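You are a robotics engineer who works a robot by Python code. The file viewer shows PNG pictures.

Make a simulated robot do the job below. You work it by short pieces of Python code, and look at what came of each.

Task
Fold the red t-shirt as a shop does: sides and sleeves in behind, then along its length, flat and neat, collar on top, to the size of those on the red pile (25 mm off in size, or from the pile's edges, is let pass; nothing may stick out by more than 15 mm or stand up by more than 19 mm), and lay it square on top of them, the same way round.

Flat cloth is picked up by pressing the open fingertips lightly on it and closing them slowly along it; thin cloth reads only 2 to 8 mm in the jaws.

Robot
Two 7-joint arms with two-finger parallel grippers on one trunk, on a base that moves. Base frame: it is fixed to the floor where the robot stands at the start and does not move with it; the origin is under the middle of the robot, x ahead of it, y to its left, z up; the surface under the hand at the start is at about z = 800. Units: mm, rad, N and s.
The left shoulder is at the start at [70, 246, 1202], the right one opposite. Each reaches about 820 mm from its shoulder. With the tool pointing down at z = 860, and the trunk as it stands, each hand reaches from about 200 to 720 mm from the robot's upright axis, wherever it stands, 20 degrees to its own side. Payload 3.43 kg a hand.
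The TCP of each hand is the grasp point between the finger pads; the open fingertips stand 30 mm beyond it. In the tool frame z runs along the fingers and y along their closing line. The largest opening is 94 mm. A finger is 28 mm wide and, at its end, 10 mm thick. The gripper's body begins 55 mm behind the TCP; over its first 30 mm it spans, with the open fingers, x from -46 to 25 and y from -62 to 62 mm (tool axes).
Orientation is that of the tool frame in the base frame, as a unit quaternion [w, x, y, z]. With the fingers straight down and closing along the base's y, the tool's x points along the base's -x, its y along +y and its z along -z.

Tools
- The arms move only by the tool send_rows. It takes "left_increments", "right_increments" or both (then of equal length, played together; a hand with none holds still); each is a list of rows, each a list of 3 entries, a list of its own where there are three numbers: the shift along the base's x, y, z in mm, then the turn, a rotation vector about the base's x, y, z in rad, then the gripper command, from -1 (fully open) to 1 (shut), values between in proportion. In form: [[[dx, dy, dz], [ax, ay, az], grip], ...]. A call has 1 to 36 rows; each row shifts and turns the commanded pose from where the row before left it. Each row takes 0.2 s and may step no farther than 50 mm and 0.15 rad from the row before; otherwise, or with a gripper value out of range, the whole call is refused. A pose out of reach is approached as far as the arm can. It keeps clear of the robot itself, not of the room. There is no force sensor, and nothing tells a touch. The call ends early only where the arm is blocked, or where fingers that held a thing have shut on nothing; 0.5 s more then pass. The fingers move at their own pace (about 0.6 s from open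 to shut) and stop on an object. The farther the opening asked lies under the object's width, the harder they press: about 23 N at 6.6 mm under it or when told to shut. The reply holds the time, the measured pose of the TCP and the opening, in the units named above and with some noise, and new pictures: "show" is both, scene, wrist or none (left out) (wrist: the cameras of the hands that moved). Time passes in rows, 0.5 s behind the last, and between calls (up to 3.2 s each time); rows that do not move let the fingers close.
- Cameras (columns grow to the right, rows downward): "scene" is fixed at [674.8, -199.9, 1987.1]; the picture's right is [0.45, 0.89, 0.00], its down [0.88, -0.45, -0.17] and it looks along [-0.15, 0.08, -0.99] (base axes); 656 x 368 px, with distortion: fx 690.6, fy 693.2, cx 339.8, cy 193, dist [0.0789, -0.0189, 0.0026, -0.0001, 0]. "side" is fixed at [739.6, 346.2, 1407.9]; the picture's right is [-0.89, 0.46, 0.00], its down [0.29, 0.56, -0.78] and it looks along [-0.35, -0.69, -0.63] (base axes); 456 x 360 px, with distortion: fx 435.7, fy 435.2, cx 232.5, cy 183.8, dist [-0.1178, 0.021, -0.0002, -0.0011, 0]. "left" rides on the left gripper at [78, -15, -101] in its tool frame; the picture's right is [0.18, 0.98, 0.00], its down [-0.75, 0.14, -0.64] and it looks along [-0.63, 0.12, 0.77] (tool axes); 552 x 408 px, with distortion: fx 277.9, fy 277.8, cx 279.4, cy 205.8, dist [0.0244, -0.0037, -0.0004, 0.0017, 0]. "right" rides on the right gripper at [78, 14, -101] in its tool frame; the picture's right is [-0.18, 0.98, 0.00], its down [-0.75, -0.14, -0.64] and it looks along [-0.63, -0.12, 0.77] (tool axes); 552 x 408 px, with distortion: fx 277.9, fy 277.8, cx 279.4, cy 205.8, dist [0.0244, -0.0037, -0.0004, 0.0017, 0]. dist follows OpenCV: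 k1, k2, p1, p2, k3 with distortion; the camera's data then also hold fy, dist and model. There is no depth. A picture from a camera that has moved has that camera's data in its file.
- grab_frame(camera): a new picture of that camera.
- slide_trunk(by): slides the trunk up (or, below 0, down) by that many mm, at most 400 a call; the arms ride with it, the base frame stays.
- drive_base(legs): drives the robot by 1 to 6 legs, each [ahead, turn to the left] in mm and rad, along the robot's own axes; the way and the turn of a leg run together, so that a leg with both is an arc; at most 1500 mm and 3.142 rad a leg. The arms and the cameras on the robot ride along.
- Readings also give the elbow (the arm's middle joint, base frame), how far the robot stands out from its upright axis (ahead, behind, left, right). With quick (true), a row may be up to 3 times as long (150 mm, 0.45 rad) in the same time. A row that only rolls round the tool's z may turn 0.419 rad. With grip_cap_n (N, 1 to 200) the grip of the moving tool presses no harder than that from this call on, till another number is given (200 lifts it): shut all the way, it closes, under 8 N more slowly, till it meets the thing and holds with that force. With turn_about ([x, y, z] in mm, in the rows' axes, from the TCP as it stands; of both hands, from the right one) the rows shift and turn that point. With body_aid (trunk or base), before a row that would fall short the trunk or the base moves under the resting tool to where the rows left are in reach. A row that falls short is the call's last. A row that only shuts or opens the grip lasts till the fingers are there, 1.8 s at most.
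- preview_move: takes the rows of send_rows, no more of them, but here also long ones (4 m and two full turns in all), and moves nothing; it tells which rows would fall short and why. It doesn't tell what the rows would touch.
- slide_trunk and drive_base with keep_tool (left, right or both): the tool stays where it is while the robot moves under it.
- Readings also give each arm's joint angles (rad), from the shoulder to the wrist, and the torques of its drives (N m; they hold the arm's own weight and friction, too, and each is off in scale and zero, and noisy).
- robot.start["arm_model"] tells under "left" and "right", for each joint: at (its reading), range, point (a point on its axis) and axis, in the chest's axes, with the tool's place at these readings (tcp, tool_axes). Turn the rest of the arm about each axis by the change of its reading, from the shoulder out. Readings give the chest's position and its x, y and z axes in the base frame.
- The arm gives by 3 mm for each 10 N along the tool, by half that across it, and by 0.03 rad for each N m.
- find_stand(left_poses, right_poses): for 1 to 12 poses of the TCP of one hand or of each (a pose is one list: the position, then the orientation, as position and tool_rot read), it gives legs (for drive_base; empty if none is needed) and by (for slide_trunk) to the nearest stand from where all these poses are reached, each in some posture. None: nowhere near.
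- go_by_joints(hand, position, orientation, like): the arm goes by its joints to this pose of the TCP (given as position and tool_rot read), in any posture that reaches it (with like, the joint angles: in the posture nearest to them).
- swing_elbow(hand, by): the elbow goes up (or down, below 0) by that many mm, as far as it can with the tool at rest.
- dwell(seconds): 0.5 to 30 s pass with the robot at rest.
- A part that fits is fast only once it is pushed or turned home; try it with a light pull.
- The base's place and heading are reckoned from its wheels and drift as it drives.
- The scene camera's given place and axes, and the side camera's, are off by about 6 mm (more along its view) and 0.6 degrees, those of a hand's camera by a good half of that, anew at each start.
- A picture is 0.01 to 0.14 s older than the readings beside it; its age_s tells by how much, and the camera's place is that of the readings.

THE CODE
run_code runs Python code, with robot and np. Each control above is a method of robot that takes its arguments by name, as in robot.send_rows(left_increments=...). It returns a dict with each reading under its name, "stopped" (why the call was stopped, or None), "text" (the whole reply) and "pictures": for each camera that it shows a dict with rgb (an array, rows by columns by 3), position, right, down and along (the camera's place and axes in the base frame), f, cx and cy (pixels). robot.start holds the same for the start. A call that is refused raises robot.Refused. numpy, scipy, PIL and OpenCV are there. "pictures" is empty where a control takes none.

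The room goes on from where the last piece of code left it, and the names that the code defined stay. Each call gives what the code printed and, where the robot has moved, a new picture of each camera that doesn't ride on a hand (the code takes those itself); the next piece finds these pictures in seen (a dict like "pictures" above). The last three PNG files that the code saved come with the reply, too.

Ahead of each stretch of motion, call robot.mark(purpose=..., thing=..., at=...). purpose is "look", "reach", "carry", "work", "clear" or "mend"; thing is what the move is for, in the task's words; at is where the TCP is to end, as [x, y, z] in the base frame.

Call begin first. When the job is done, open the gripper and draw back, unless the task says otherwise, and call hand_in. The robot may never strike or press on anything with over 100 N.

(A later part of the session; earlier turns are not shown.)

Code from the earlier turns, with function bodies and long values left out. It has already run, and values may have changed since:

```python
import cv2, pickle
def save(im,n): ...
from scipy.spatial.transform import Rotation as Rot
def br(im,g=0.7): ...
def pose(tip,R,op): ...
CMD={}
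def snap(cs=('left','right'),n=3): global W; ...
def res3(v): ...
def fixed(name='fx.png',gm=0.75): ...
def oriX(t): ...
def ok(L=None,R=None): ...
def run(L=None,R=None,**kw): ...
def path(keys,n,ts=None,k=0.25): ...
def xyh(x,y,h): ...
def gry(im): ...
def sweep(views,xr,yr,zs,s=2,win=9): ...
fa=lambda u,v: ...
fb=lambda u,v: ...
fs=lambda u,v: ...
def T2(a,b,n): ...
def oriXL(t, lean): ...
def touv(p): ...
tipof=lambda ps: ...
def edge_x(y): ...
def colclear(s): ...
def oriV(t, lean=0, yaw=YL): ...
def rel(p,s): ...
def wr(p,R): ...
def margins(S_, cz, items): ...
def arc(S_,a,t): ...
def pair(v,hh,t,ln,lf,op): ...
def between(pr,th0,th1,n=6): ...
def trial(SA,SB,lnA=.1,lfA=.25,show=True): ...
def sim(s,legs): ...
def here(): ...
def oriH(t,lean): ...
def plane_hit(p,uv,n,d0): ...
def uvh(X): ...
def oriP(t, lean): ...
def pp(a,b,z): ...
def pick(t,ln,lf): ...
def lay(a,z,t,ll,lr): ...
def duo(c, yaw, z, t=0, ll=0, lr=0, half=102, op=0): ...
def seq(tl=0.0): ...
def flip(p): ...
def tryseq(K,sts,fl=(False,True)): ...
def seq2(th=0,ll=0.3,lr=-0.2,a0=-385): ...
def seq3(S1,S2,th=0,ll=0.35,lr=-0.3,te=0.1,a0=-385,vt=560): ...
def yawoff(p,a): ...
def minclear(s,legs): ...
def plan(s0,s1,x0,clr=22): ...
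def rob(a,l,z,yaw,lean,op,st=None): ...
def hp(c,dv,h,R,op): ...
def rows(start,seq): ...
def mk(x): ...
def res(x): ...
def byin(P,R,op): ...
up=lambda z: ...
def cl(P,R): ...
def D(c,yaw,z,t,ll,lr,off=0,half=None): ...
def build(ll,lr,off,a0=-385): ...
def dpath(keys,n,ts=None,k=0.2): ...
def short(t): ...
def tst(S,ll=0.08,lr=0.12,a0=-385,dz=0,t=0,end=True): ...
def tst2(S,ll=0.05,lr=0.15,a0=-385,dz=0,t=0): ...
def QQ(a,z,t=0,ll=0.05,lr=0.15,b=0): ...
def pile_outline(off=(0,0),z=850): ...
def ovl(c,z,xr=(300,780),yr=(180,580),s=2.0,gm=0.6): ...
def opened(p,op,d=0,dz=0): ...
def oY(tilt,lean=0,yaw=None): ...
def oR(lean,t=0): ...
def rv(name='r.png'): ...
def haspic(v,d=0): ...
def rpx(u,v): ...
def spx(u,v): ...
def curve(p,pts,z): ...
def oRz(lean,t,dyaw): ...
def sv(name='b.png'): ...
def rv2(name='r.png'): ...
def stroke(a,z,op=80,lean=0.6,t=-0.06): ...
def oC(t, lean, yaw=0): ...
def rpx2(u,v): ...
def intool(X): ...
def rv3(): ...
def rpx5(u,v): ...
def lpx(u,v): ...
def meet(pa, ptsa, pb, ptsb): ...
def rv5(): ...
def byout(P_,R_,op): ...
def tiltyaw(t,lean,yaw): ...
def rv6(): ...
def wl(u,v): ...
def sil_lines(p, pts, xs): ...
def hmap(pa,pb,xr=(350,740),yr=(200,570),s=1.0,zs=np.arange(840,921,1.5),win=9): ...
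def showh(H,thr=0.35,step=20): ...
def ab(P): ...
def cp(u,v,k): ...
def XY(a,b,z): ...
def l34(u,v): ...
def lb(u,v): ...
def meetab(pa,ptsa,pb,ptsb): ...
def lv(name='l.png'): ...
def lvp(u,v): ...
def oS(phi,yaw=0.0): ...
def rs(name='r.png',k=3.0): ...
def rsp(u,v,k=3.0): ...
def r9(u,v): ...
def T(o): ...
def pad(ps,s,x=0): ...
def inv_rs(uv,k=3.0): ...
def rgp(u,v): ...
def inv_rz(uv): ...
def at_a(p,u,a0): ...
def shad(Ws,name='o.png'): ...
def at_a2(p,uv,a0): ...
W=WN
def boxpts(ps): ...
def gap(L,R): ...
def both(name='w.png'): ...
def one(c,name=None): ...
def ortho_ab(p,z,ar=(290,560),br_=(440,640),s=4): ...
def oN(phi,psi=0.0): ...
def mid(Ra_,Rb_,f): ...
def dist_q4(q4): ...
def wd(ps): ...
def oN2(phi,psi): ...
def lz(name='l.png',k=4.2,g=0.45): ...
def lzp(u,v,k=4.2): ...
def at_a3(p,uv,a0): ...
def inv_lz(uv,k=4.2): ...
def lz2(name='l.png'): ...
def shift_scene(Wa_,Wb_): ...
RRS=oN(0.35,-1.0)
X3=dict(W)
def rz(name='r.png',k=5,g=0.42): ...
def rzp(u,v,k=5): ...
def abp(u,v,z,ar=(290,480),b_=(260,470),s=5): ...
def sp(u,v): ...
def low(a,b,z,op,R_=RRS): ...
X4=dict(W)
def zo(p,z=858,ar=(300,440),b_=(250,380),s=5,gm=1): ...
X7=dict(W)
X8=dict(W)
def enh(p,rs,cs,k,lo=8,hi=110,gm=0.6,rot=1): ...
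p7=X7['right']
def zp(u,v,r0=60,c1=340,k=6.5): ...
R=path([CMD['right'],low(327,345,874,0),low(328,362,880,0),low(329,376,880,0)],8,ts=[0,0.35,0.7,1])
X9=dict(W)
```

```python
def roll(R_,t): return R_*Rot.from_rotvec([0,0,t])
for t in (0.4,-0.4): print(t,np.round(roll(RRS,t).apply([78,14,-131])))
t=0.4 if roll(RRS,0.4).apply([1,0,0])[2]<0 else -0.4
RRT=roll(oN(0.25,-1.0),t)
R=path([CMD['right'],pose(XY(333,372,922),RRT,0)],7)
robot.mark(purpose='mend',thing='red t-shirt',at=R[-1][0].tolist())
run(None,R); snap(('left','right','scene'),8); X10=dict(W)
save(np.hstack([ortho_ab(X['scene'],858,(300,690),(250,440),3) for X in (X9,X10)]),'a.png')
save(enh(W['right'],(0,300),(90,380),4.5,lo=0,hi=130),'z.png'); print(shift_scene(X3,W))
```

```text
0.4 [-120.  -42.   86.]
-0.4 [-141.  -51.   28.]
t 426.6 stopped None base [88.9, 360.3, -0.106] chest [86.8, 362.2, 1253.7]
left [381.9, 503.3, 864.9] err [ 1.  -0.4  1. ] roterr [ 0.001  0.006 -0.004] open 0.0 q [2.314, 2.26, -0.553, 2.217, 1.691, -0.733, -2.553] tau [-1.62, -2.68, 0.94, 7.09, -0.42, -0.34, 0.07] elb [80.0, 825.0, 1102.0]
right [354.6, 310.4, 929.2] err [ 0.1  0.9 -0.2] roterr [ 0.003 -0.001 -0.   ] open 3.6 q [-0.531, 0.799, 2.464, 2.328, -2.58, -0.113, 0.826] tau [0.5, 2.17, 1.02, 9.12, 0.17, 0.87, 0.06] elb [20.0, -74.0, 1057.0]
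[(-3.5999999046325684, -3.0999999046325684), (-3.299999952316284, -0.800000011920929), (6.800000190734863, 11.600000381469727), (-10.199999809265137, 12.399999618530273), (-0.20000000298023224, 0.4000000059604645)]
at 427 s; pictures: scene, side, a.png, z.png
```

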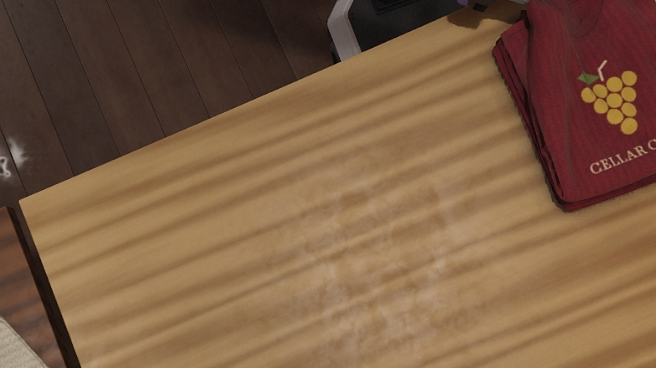

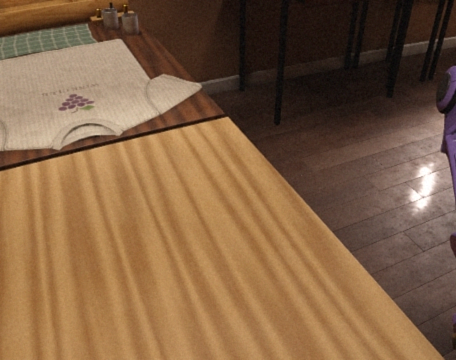

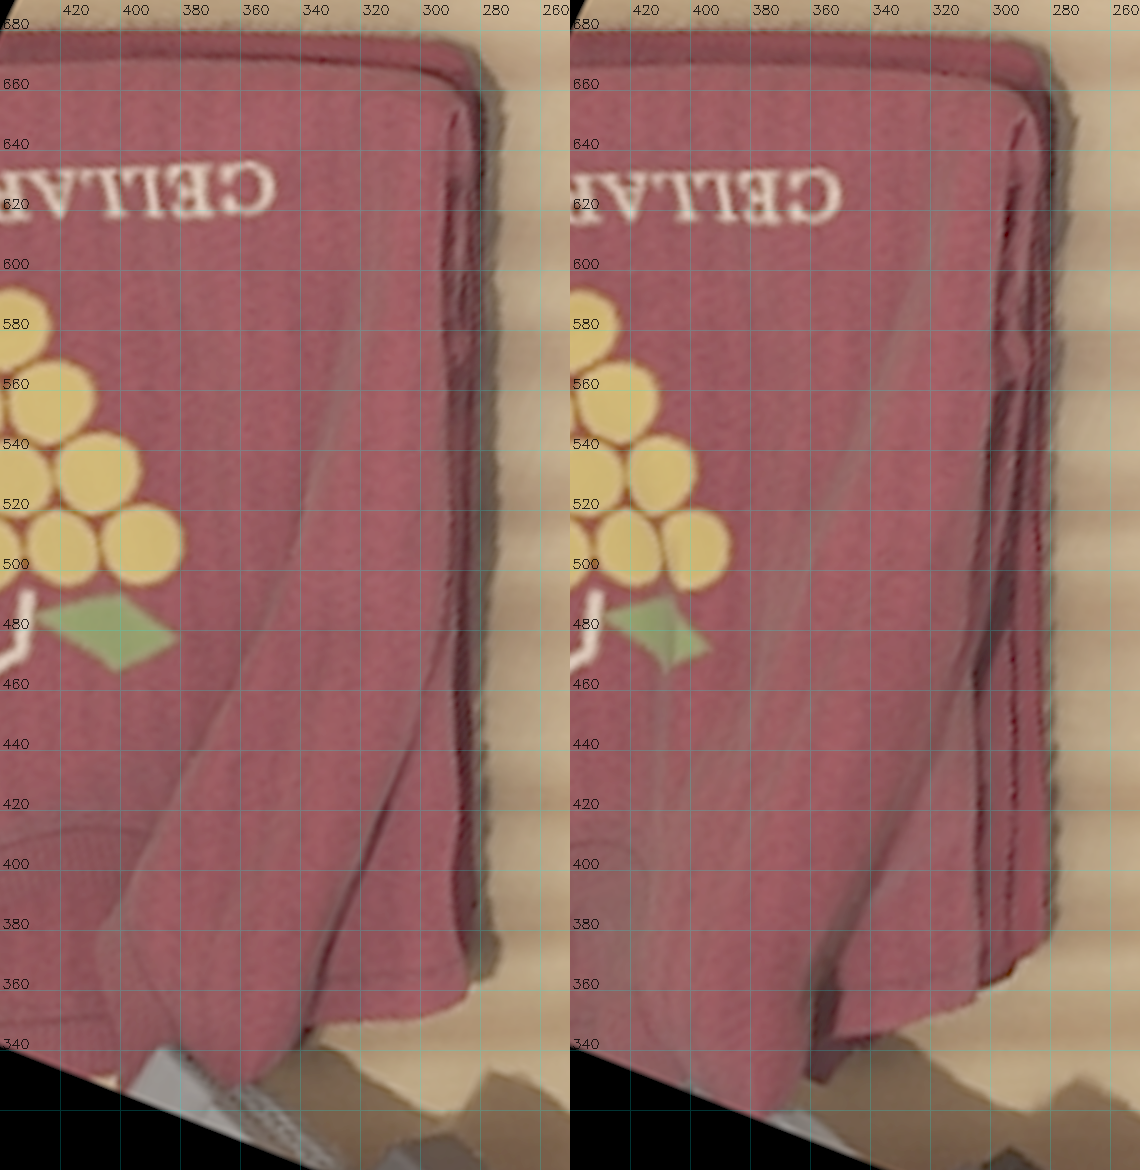

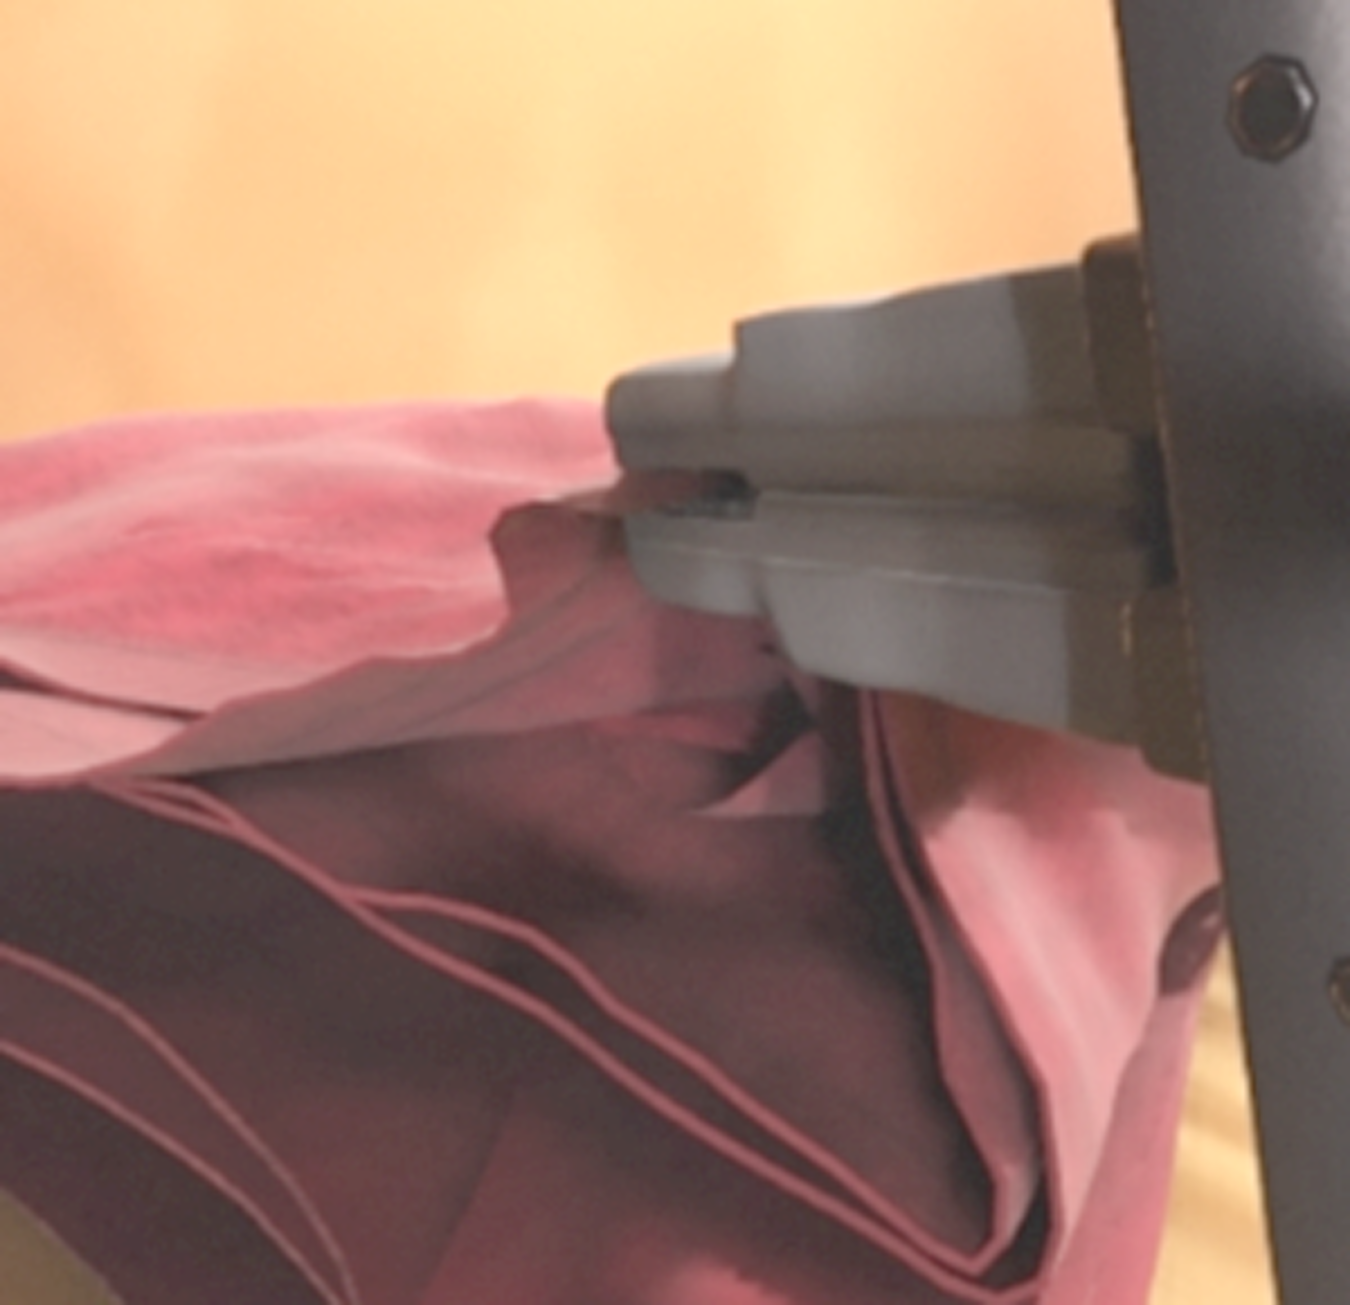

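```python
def z2(u,v): return zp(u,v,0,380,4.5)
for nm,uv in {'top':(868,692),'k2':(1042,1085),'k1':(1050,1230),'in k':(975,1270),'bottom':(1000,1300),'tri':(700,815)}.items():
    print(nm,[at_a3(X10['right'],z2(*uv),a0) for a0 in (338,345,352)])
R=path([CMD['right'],pose(XY(333,355,924),RRT,0),pose(XY(332,340,918),RRT,0)],6,ts=[0,0.5,1])
robot.mark(purpose='mend',thing='red t-shirt',at=R[-1][0].tolist())
run(None,R); snap(('left','right','scene'),8); X11=dict(W)
save(np.hstack([ortho_ab(X['scene'],858,(300,690),(250,440),3) for X in (X10,X11)]),'a.png')
save(enh(W['right'],(0,300),(90,380),4.5,lo=0,hi=130),'z.png'); lz(); print(shift_scene(X3,W))
```

```text
top [([338.0, 346.4], 900.9), ([345.0, 348.7], 899.1), ([352.0, 350.9], 897.2)]
k2 [([338.0, 313.3], 868.4), ([345.0, 313.9], 864.8), ([352.0, 314.4], 861.3)]
k1 [([338.0, 307.6], 854.4), ([345.0, 307.9], 850.2), ([352.0, 308.1], 845.9)]
in k [([338.0, 313.8], 846.2), ([345.0, 314.3], 841.6), ([352.0, 314.9], 836.9)]
bottom [([338.0, 310.2], 844.7), ([345.0, 310.6], 840.0), ([352.0, 311.0], 835.3)]
tri [([338.0, 361.9], 878.9), ([345.0, 364.9], 875.9), ([352.0, 367.9], 872.9)]
t 428.4 stopped None base [88.9, 360.3, -0.106] chest [86.9, 362.1, 1253.7]
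left [382.0, 503.1, 865.0] err [ 1.1 -0.6  1.1] roterr [-0.001  0.007 -0.003] open 0.0 q [2.314, 2.26, -0.553, 2.217, 1.691, -0.733, -2.553] tau [-1.55, -2.91, 1.01, 6.97, -0.38, -0.43, 0.05] elb [80.0, 825.0, 1102.0]
right [350.0, 278.5, 925.6] err [0.1 0.7 0.2] roterr [ 0.003 -0.001  0.002] open 3.6 q [-0.55, 0.951, 2.501, 2.339, -2.545, 0.012, 0.824] tau [1.28, 3.72, 1.63, 8.61, 0.02, 0.91, -0.02] elb [30.0, -106.0, 1085.0]
[(-6.099999904632568, -0.6000000238418579), (-4.099999904632568, -0.10000000149011612), (7.5, -1.2999999523162842), (0.699999988079071, 3.700000047683716), (-0.30000001192092896, -0.10000000149011612)]
at 429 s; pictures: scene, side, a.png, z.png, l.png
```

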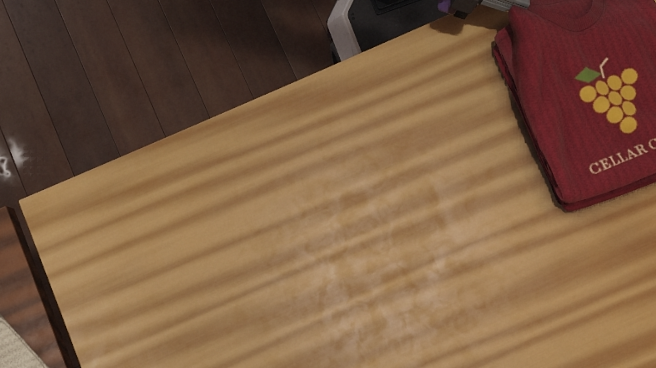

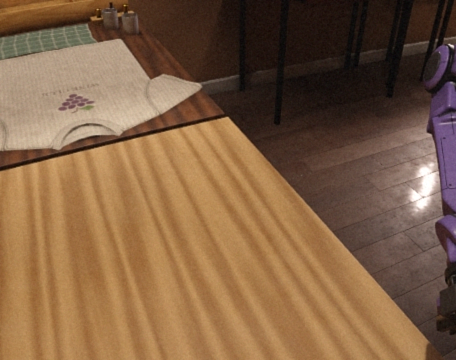

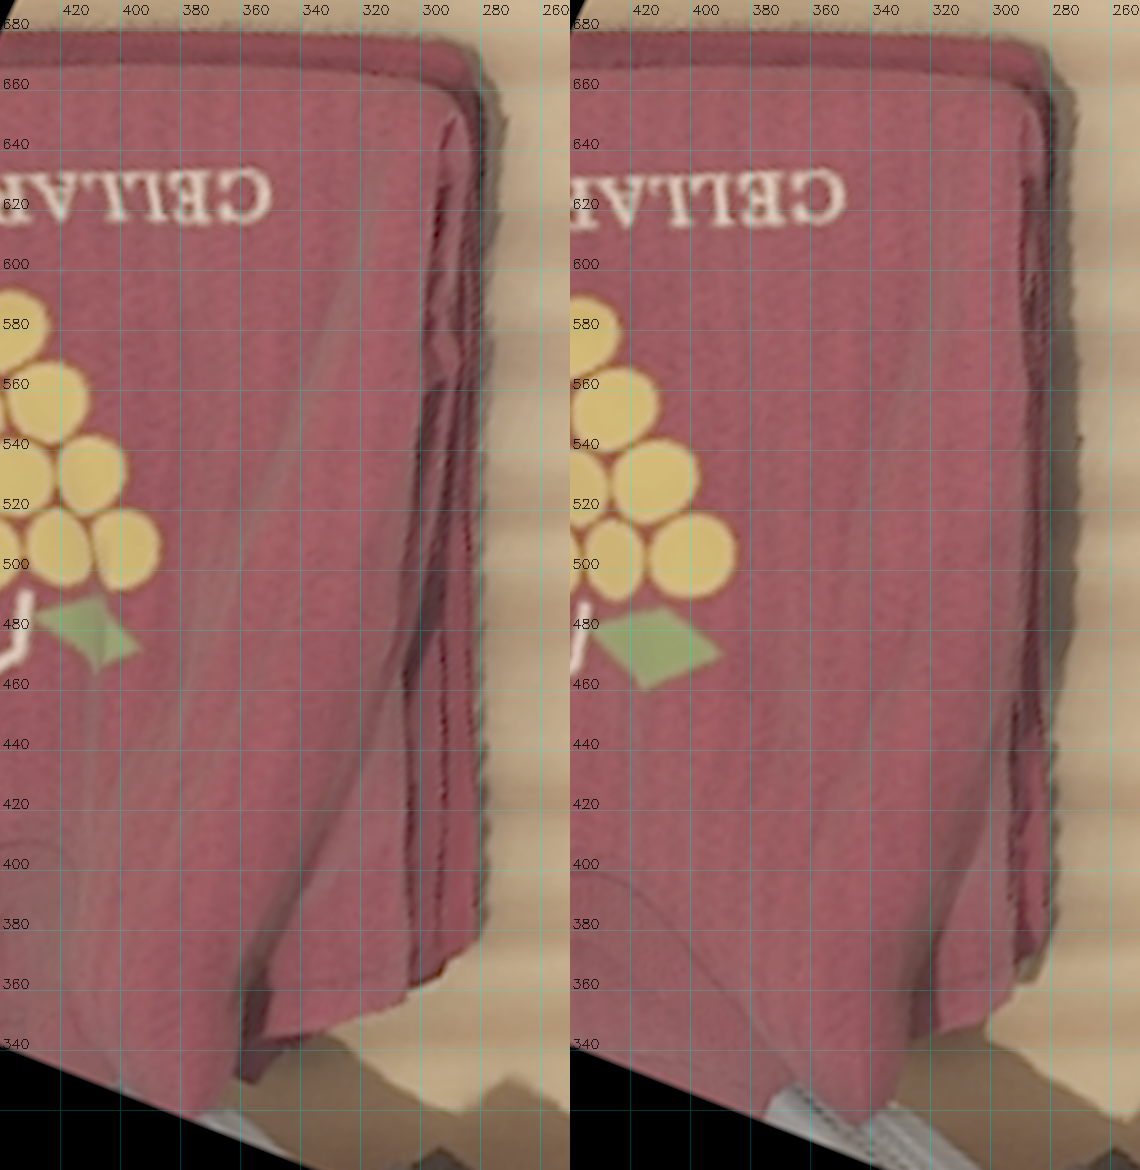

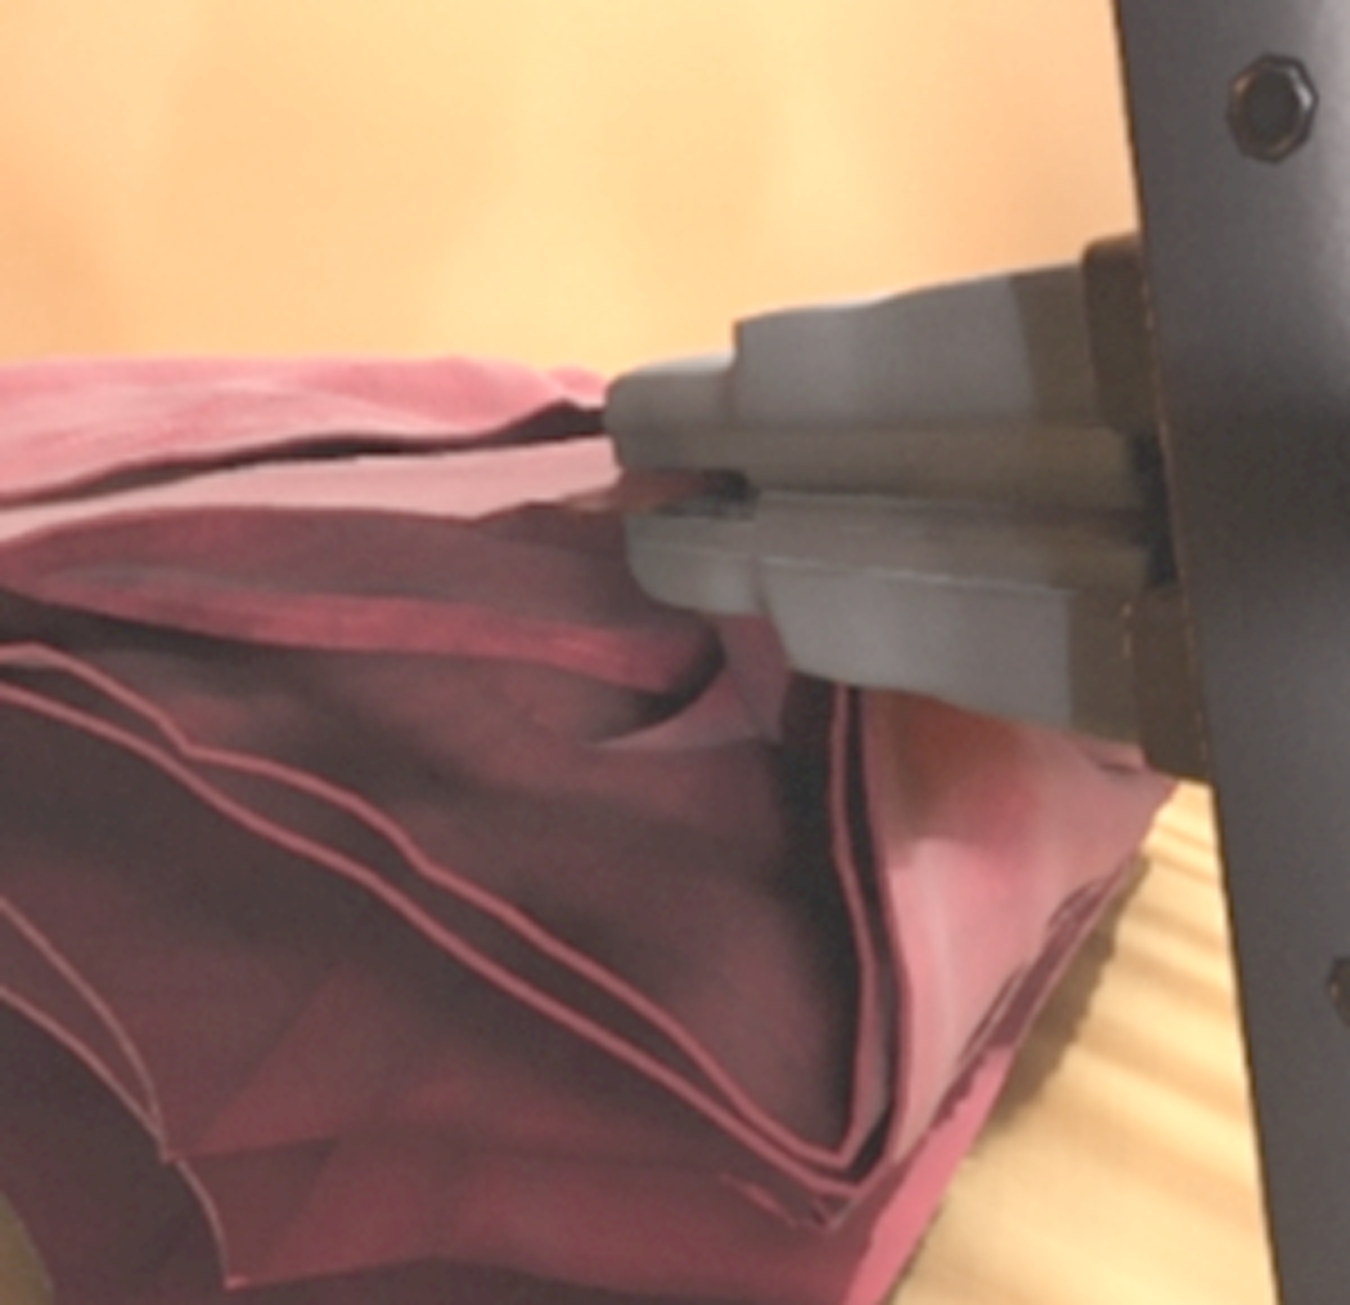

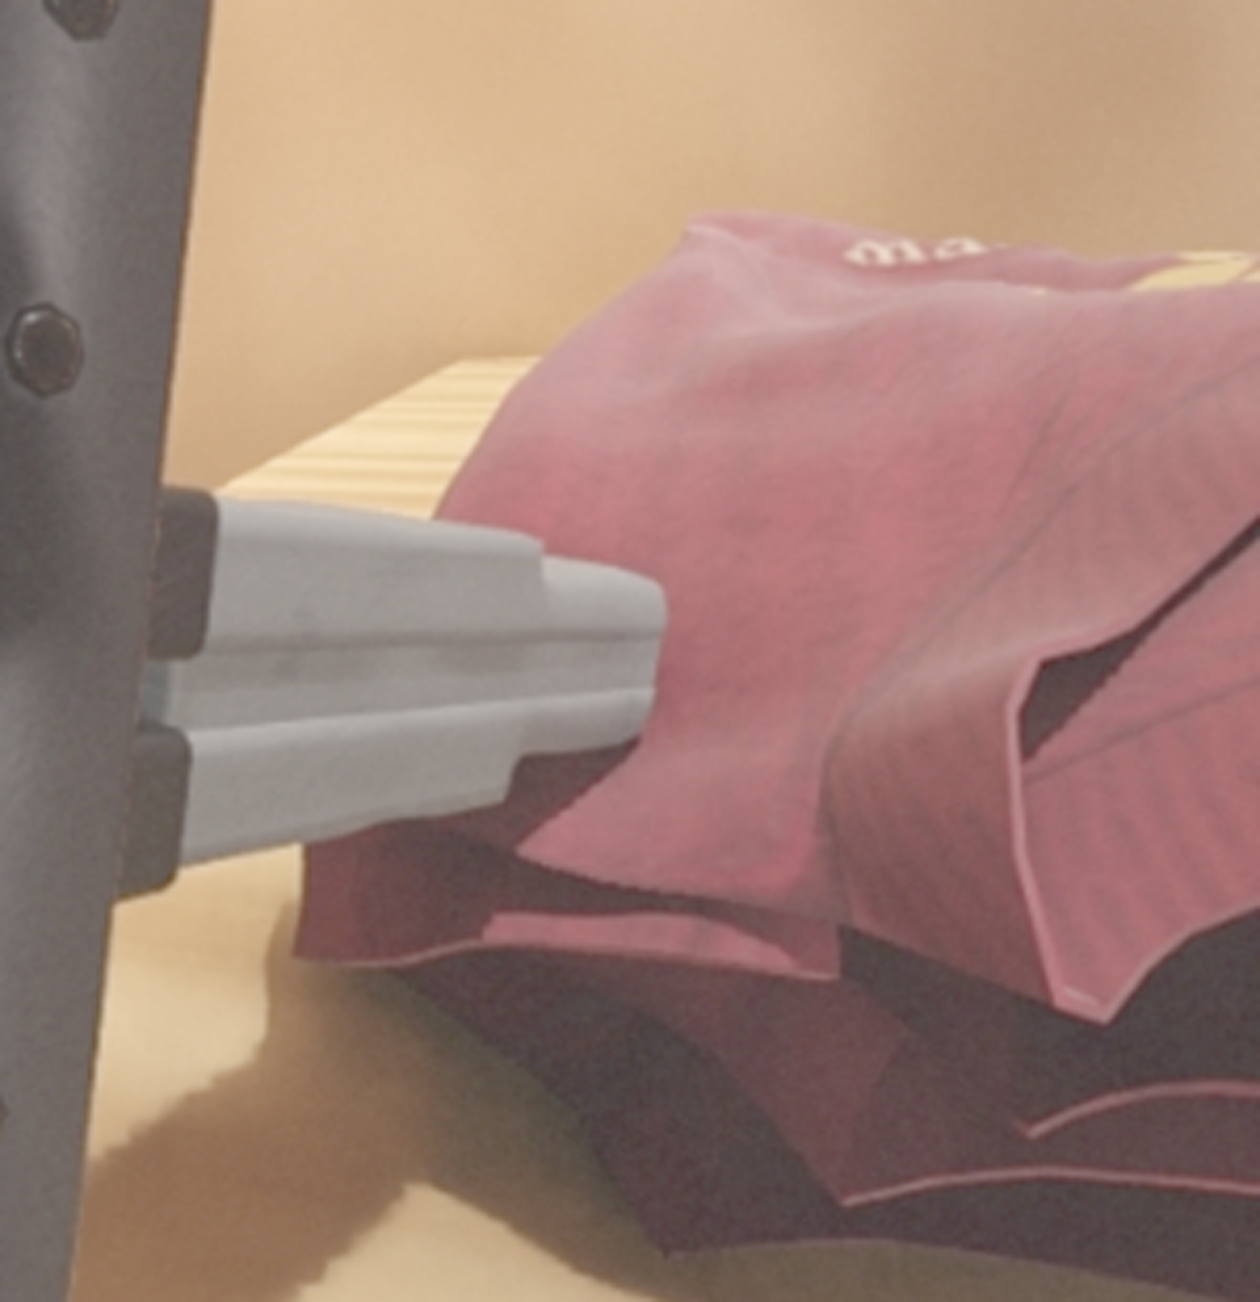

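```python
k=[CMD['right'],pose(XY(332,374,910),mid(RRT,RRS,0.2),0),pose(XY(330,394,884),mid(RRT,RRS,0.7),0),pose(XY(328.5,399,861),RRS,0)]
R=path(k,10,ts=[0,0.38,0.72,1]); print(gap([CMD['left']]*10,R))
robot.mark(purpose='mend',thing='red t-shirt',at=R[-1][0].tolist())
run(None,R); snap(('left','right','scene'),8); X12=dict(W)
save(np.hstack([ortho_ab(X['scene'],858,(300,690),(250,440),3) for X in (X3,X12)]),'a.png')
save(enh(W['right'],(0,300),(130,400),4.5,lo=0,hi=150),'z.png'); lz(); print(shift_scene(X3,W))
```

```text
[147, 141, 132, 125, 119, 115, 108, 103, 101, 101]
t 431.1 stopped None base [88.9, 360.3, -0.106] chest [86.8, 362.1, 1253.7]
left [381.9, 503.3, 864.9] err [ 1.  -0.4  1. ] roterr [ 0.001  0.006 -0.004] open 0.0 q [2.314, 2.26, -0.553, 2.217, 1.691, -0.733, -2.553] tau [-1.65, -3.04, 0.97, 7.08, -0.42, -0.36, 0.09] elb [80.0, 825.0, 1102.0]
right [353.2, 337.8, 871.7] err [-0.5  0.3  0.4] roterr [ 0.004 -0.005 -0.001] open 3.0 q [-0.541, 0.586, 2.45, 2.161, -2.398, -0.232, 0.946] tau [0.02, 0.78, -0.21, 8.43, 0.31, 0.57, 0.07] elb [4.0, -22.0, 1026.0]
[(-5.199999809265137, -0.8999999761581421), (-5.400000095367432, -0.10000000149011612), (10.600000381469727, 1.0), (-9.399999618530273, 12.300000190734863), (-0.4000000059604645, 0.10000000149011612)]
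at 432 s; pictures: scene, side, a.png, z.png, l.png
```

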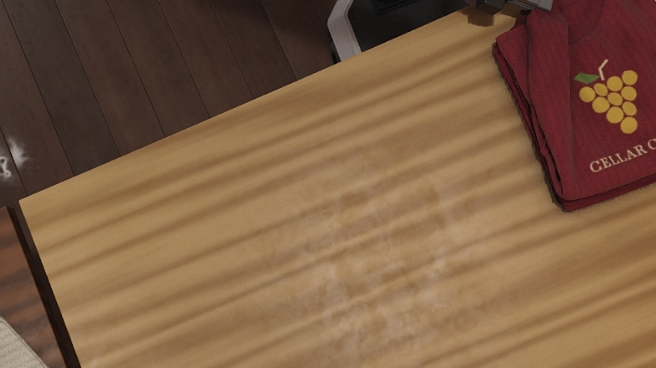

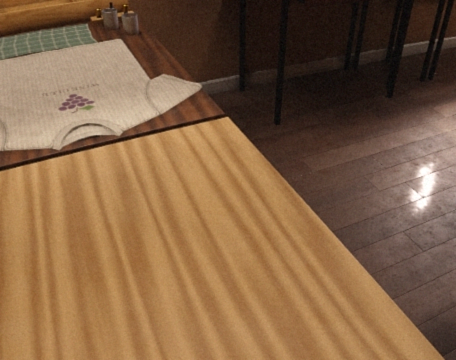

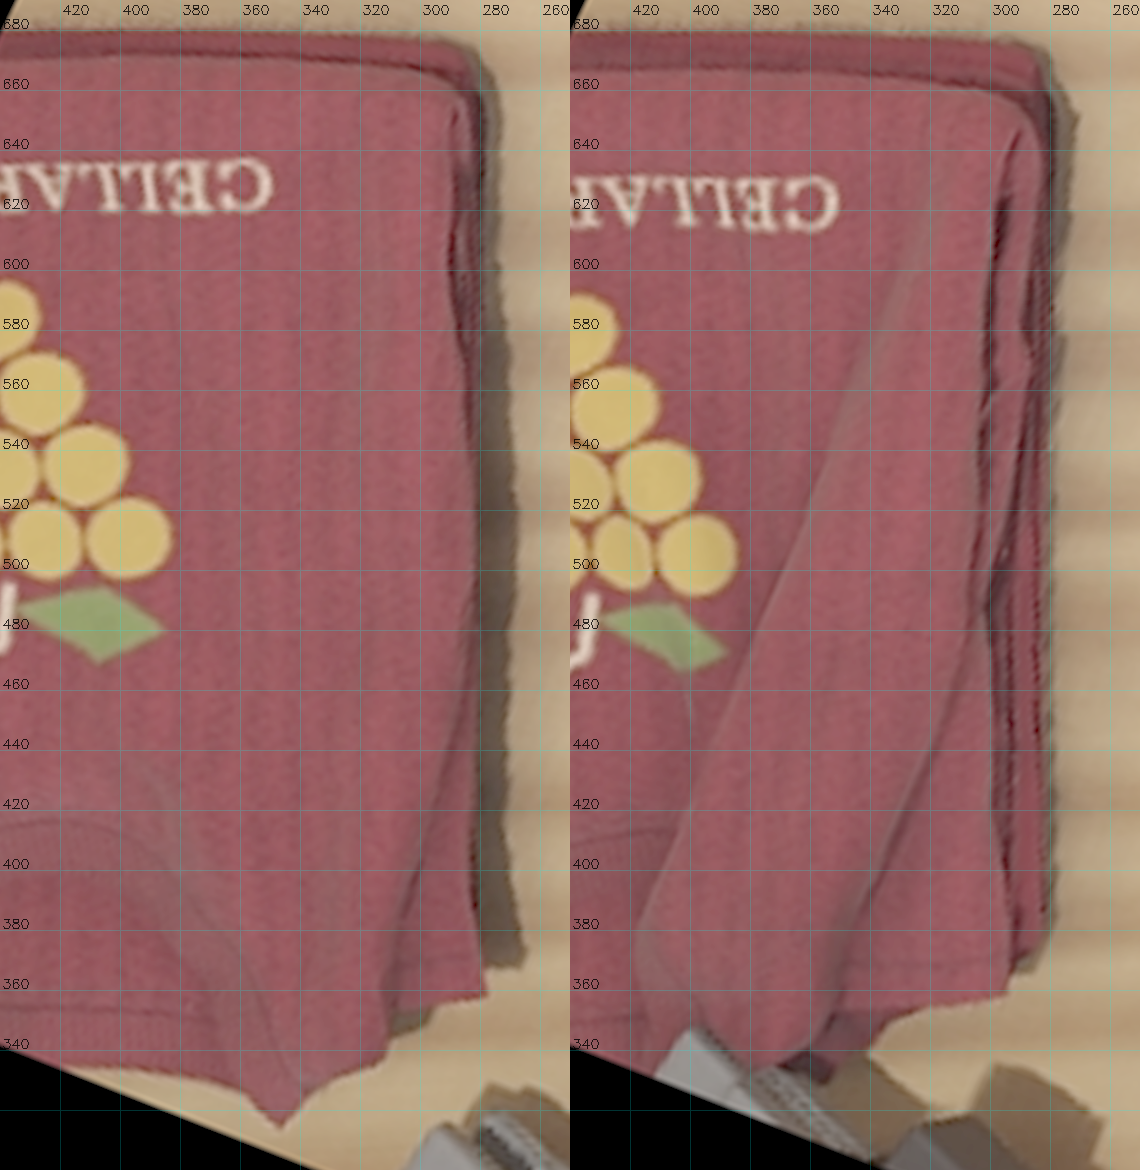

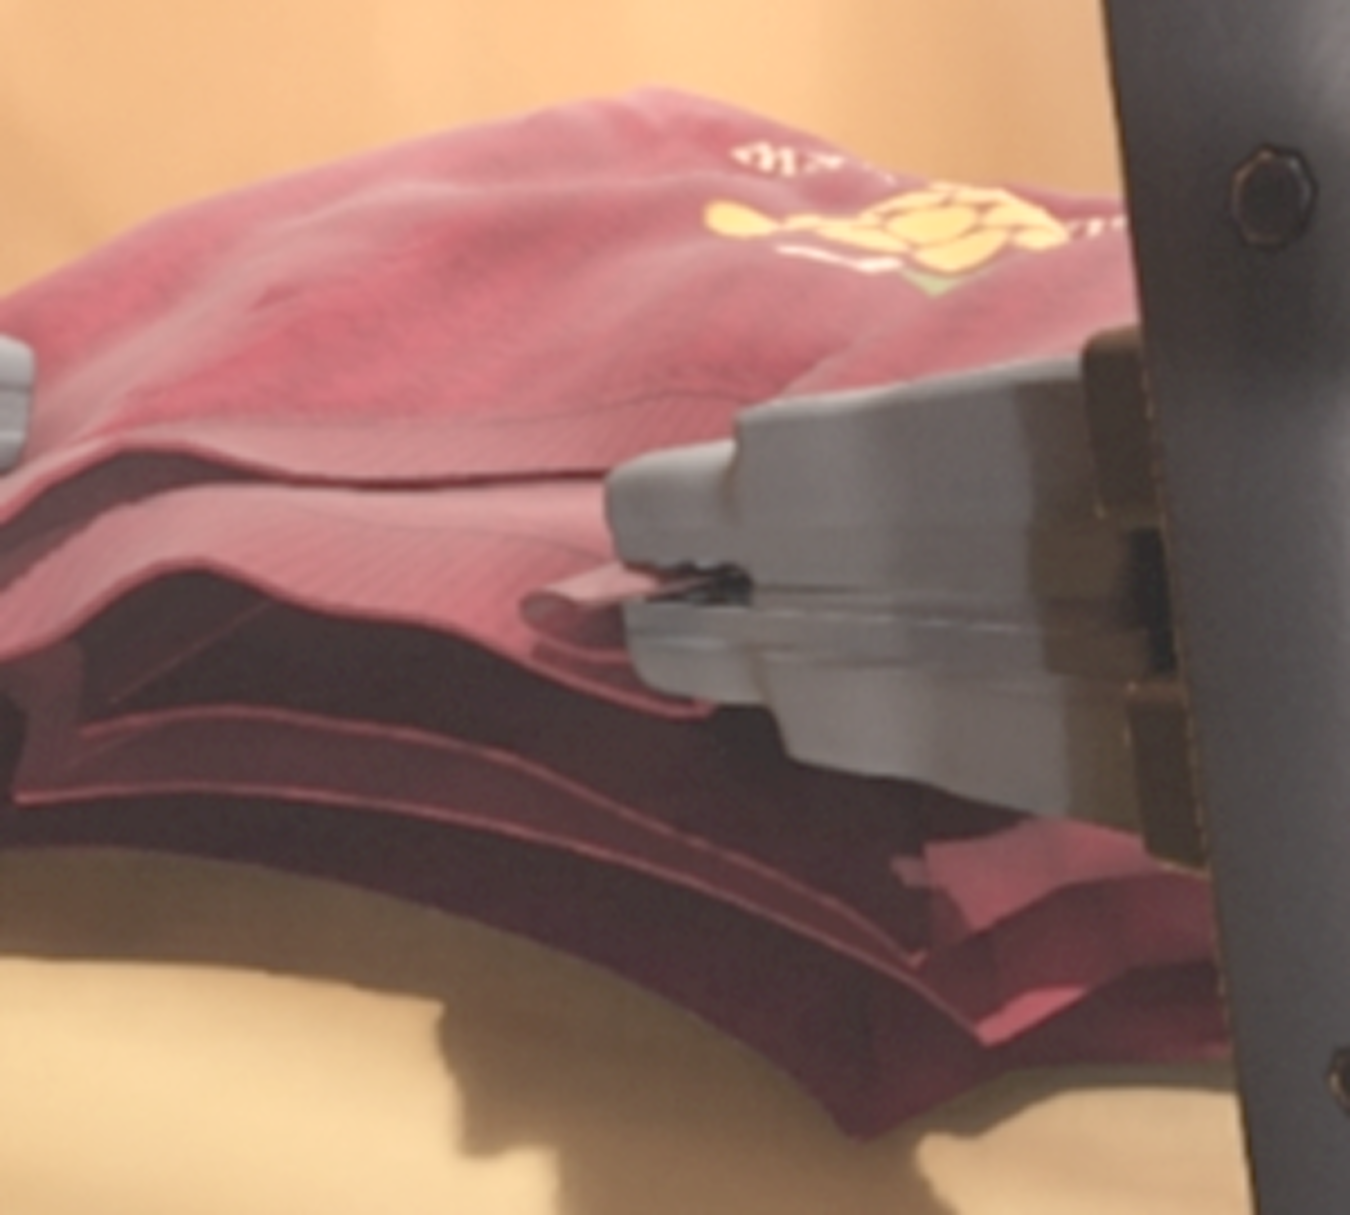

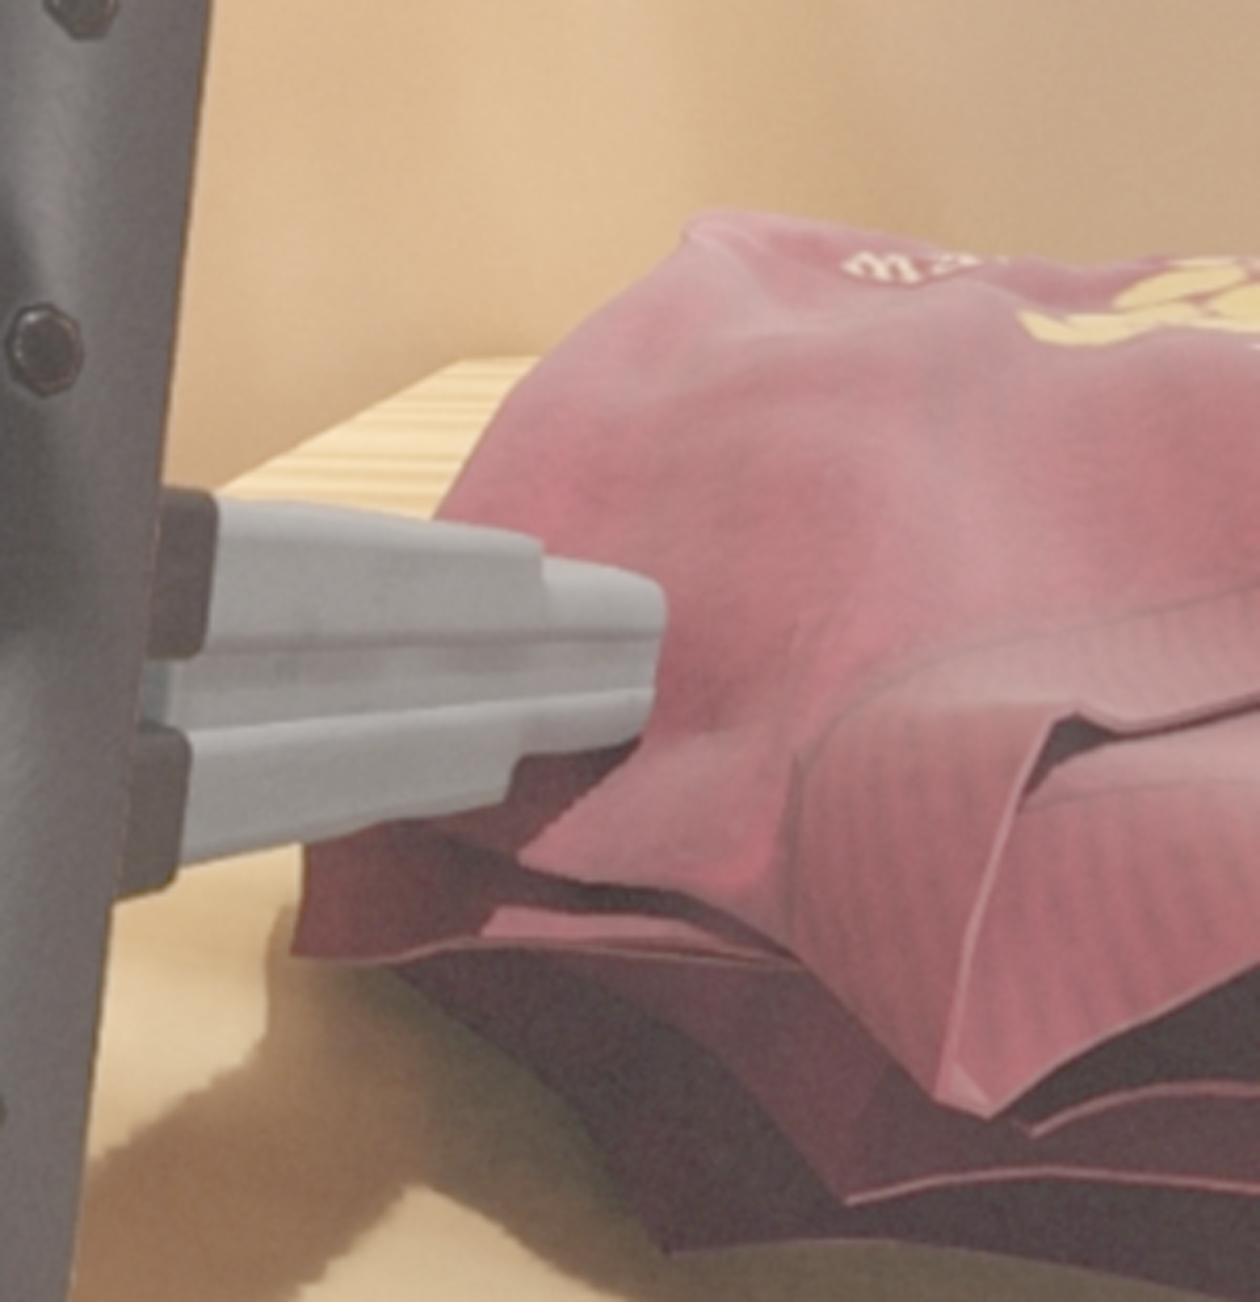

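```python
R=path([CMD['right'],low(328.5,399,860,11)],2,k=0); R+=[R[-1]]+path([R[-1],low(320.5,402,860,11)],3)
robot.mark(purpose='mend',thing='red t-shirt',at=R[-1][0].tolist())
run(None,R); snap(('left','right','scene'),8); X13=dict(W)
save(np.hstack([zo(X['scene'],858,(310,480),(260,440),5) for X in (X12,X13)]),'a.png')
save(enh(W['right'],(60,300),(170,360),6.5,lo=0,hi=150),'z.png'); print(shift_scene(X3,W))
```

```text
t 433.5 stopped None base [88.9, 360.3, -0.106] chest [86.7, 362.3, 1253.7]
left [381.9, 503.3, 864.9] err [ 1.  -0.4  1. ] roterr [ 0.001  0.006 -0.004] open 0.0 q [2.314, 2.26, -0.553, 2.217, 1.691, -0.733, -2.553] tau [-1.68, -2.76, 0.9, 7.18, -0.43, -0.33, 0.09] elb [80.0, 825.0, 1102.0]
right [347.1, 343.5, 875.5] err [-0.1  0.7  0. ] roterr [ 0.004 -0.005 -0.001] open 10.9 q [-0.574, 0.562, 2.456, 2.176, -2.419, -0.248, 0.939] tau [-1.01, -0.26, -0.2, 9.4, 0.18, 0.72, 0.02] elb [-4.0, -15.0, 1027.0]
[(-4.0, -1.2000000476837158), (-3.5, -0.699999988079071), (10.100000381469727, 0.30000001192092896), (-1.100000023841858, 7.900000095367432), (-0.4000000059604645, -0.30000001192092896)]
at 434 s; pictures: scene, side, a.png, z.png
```

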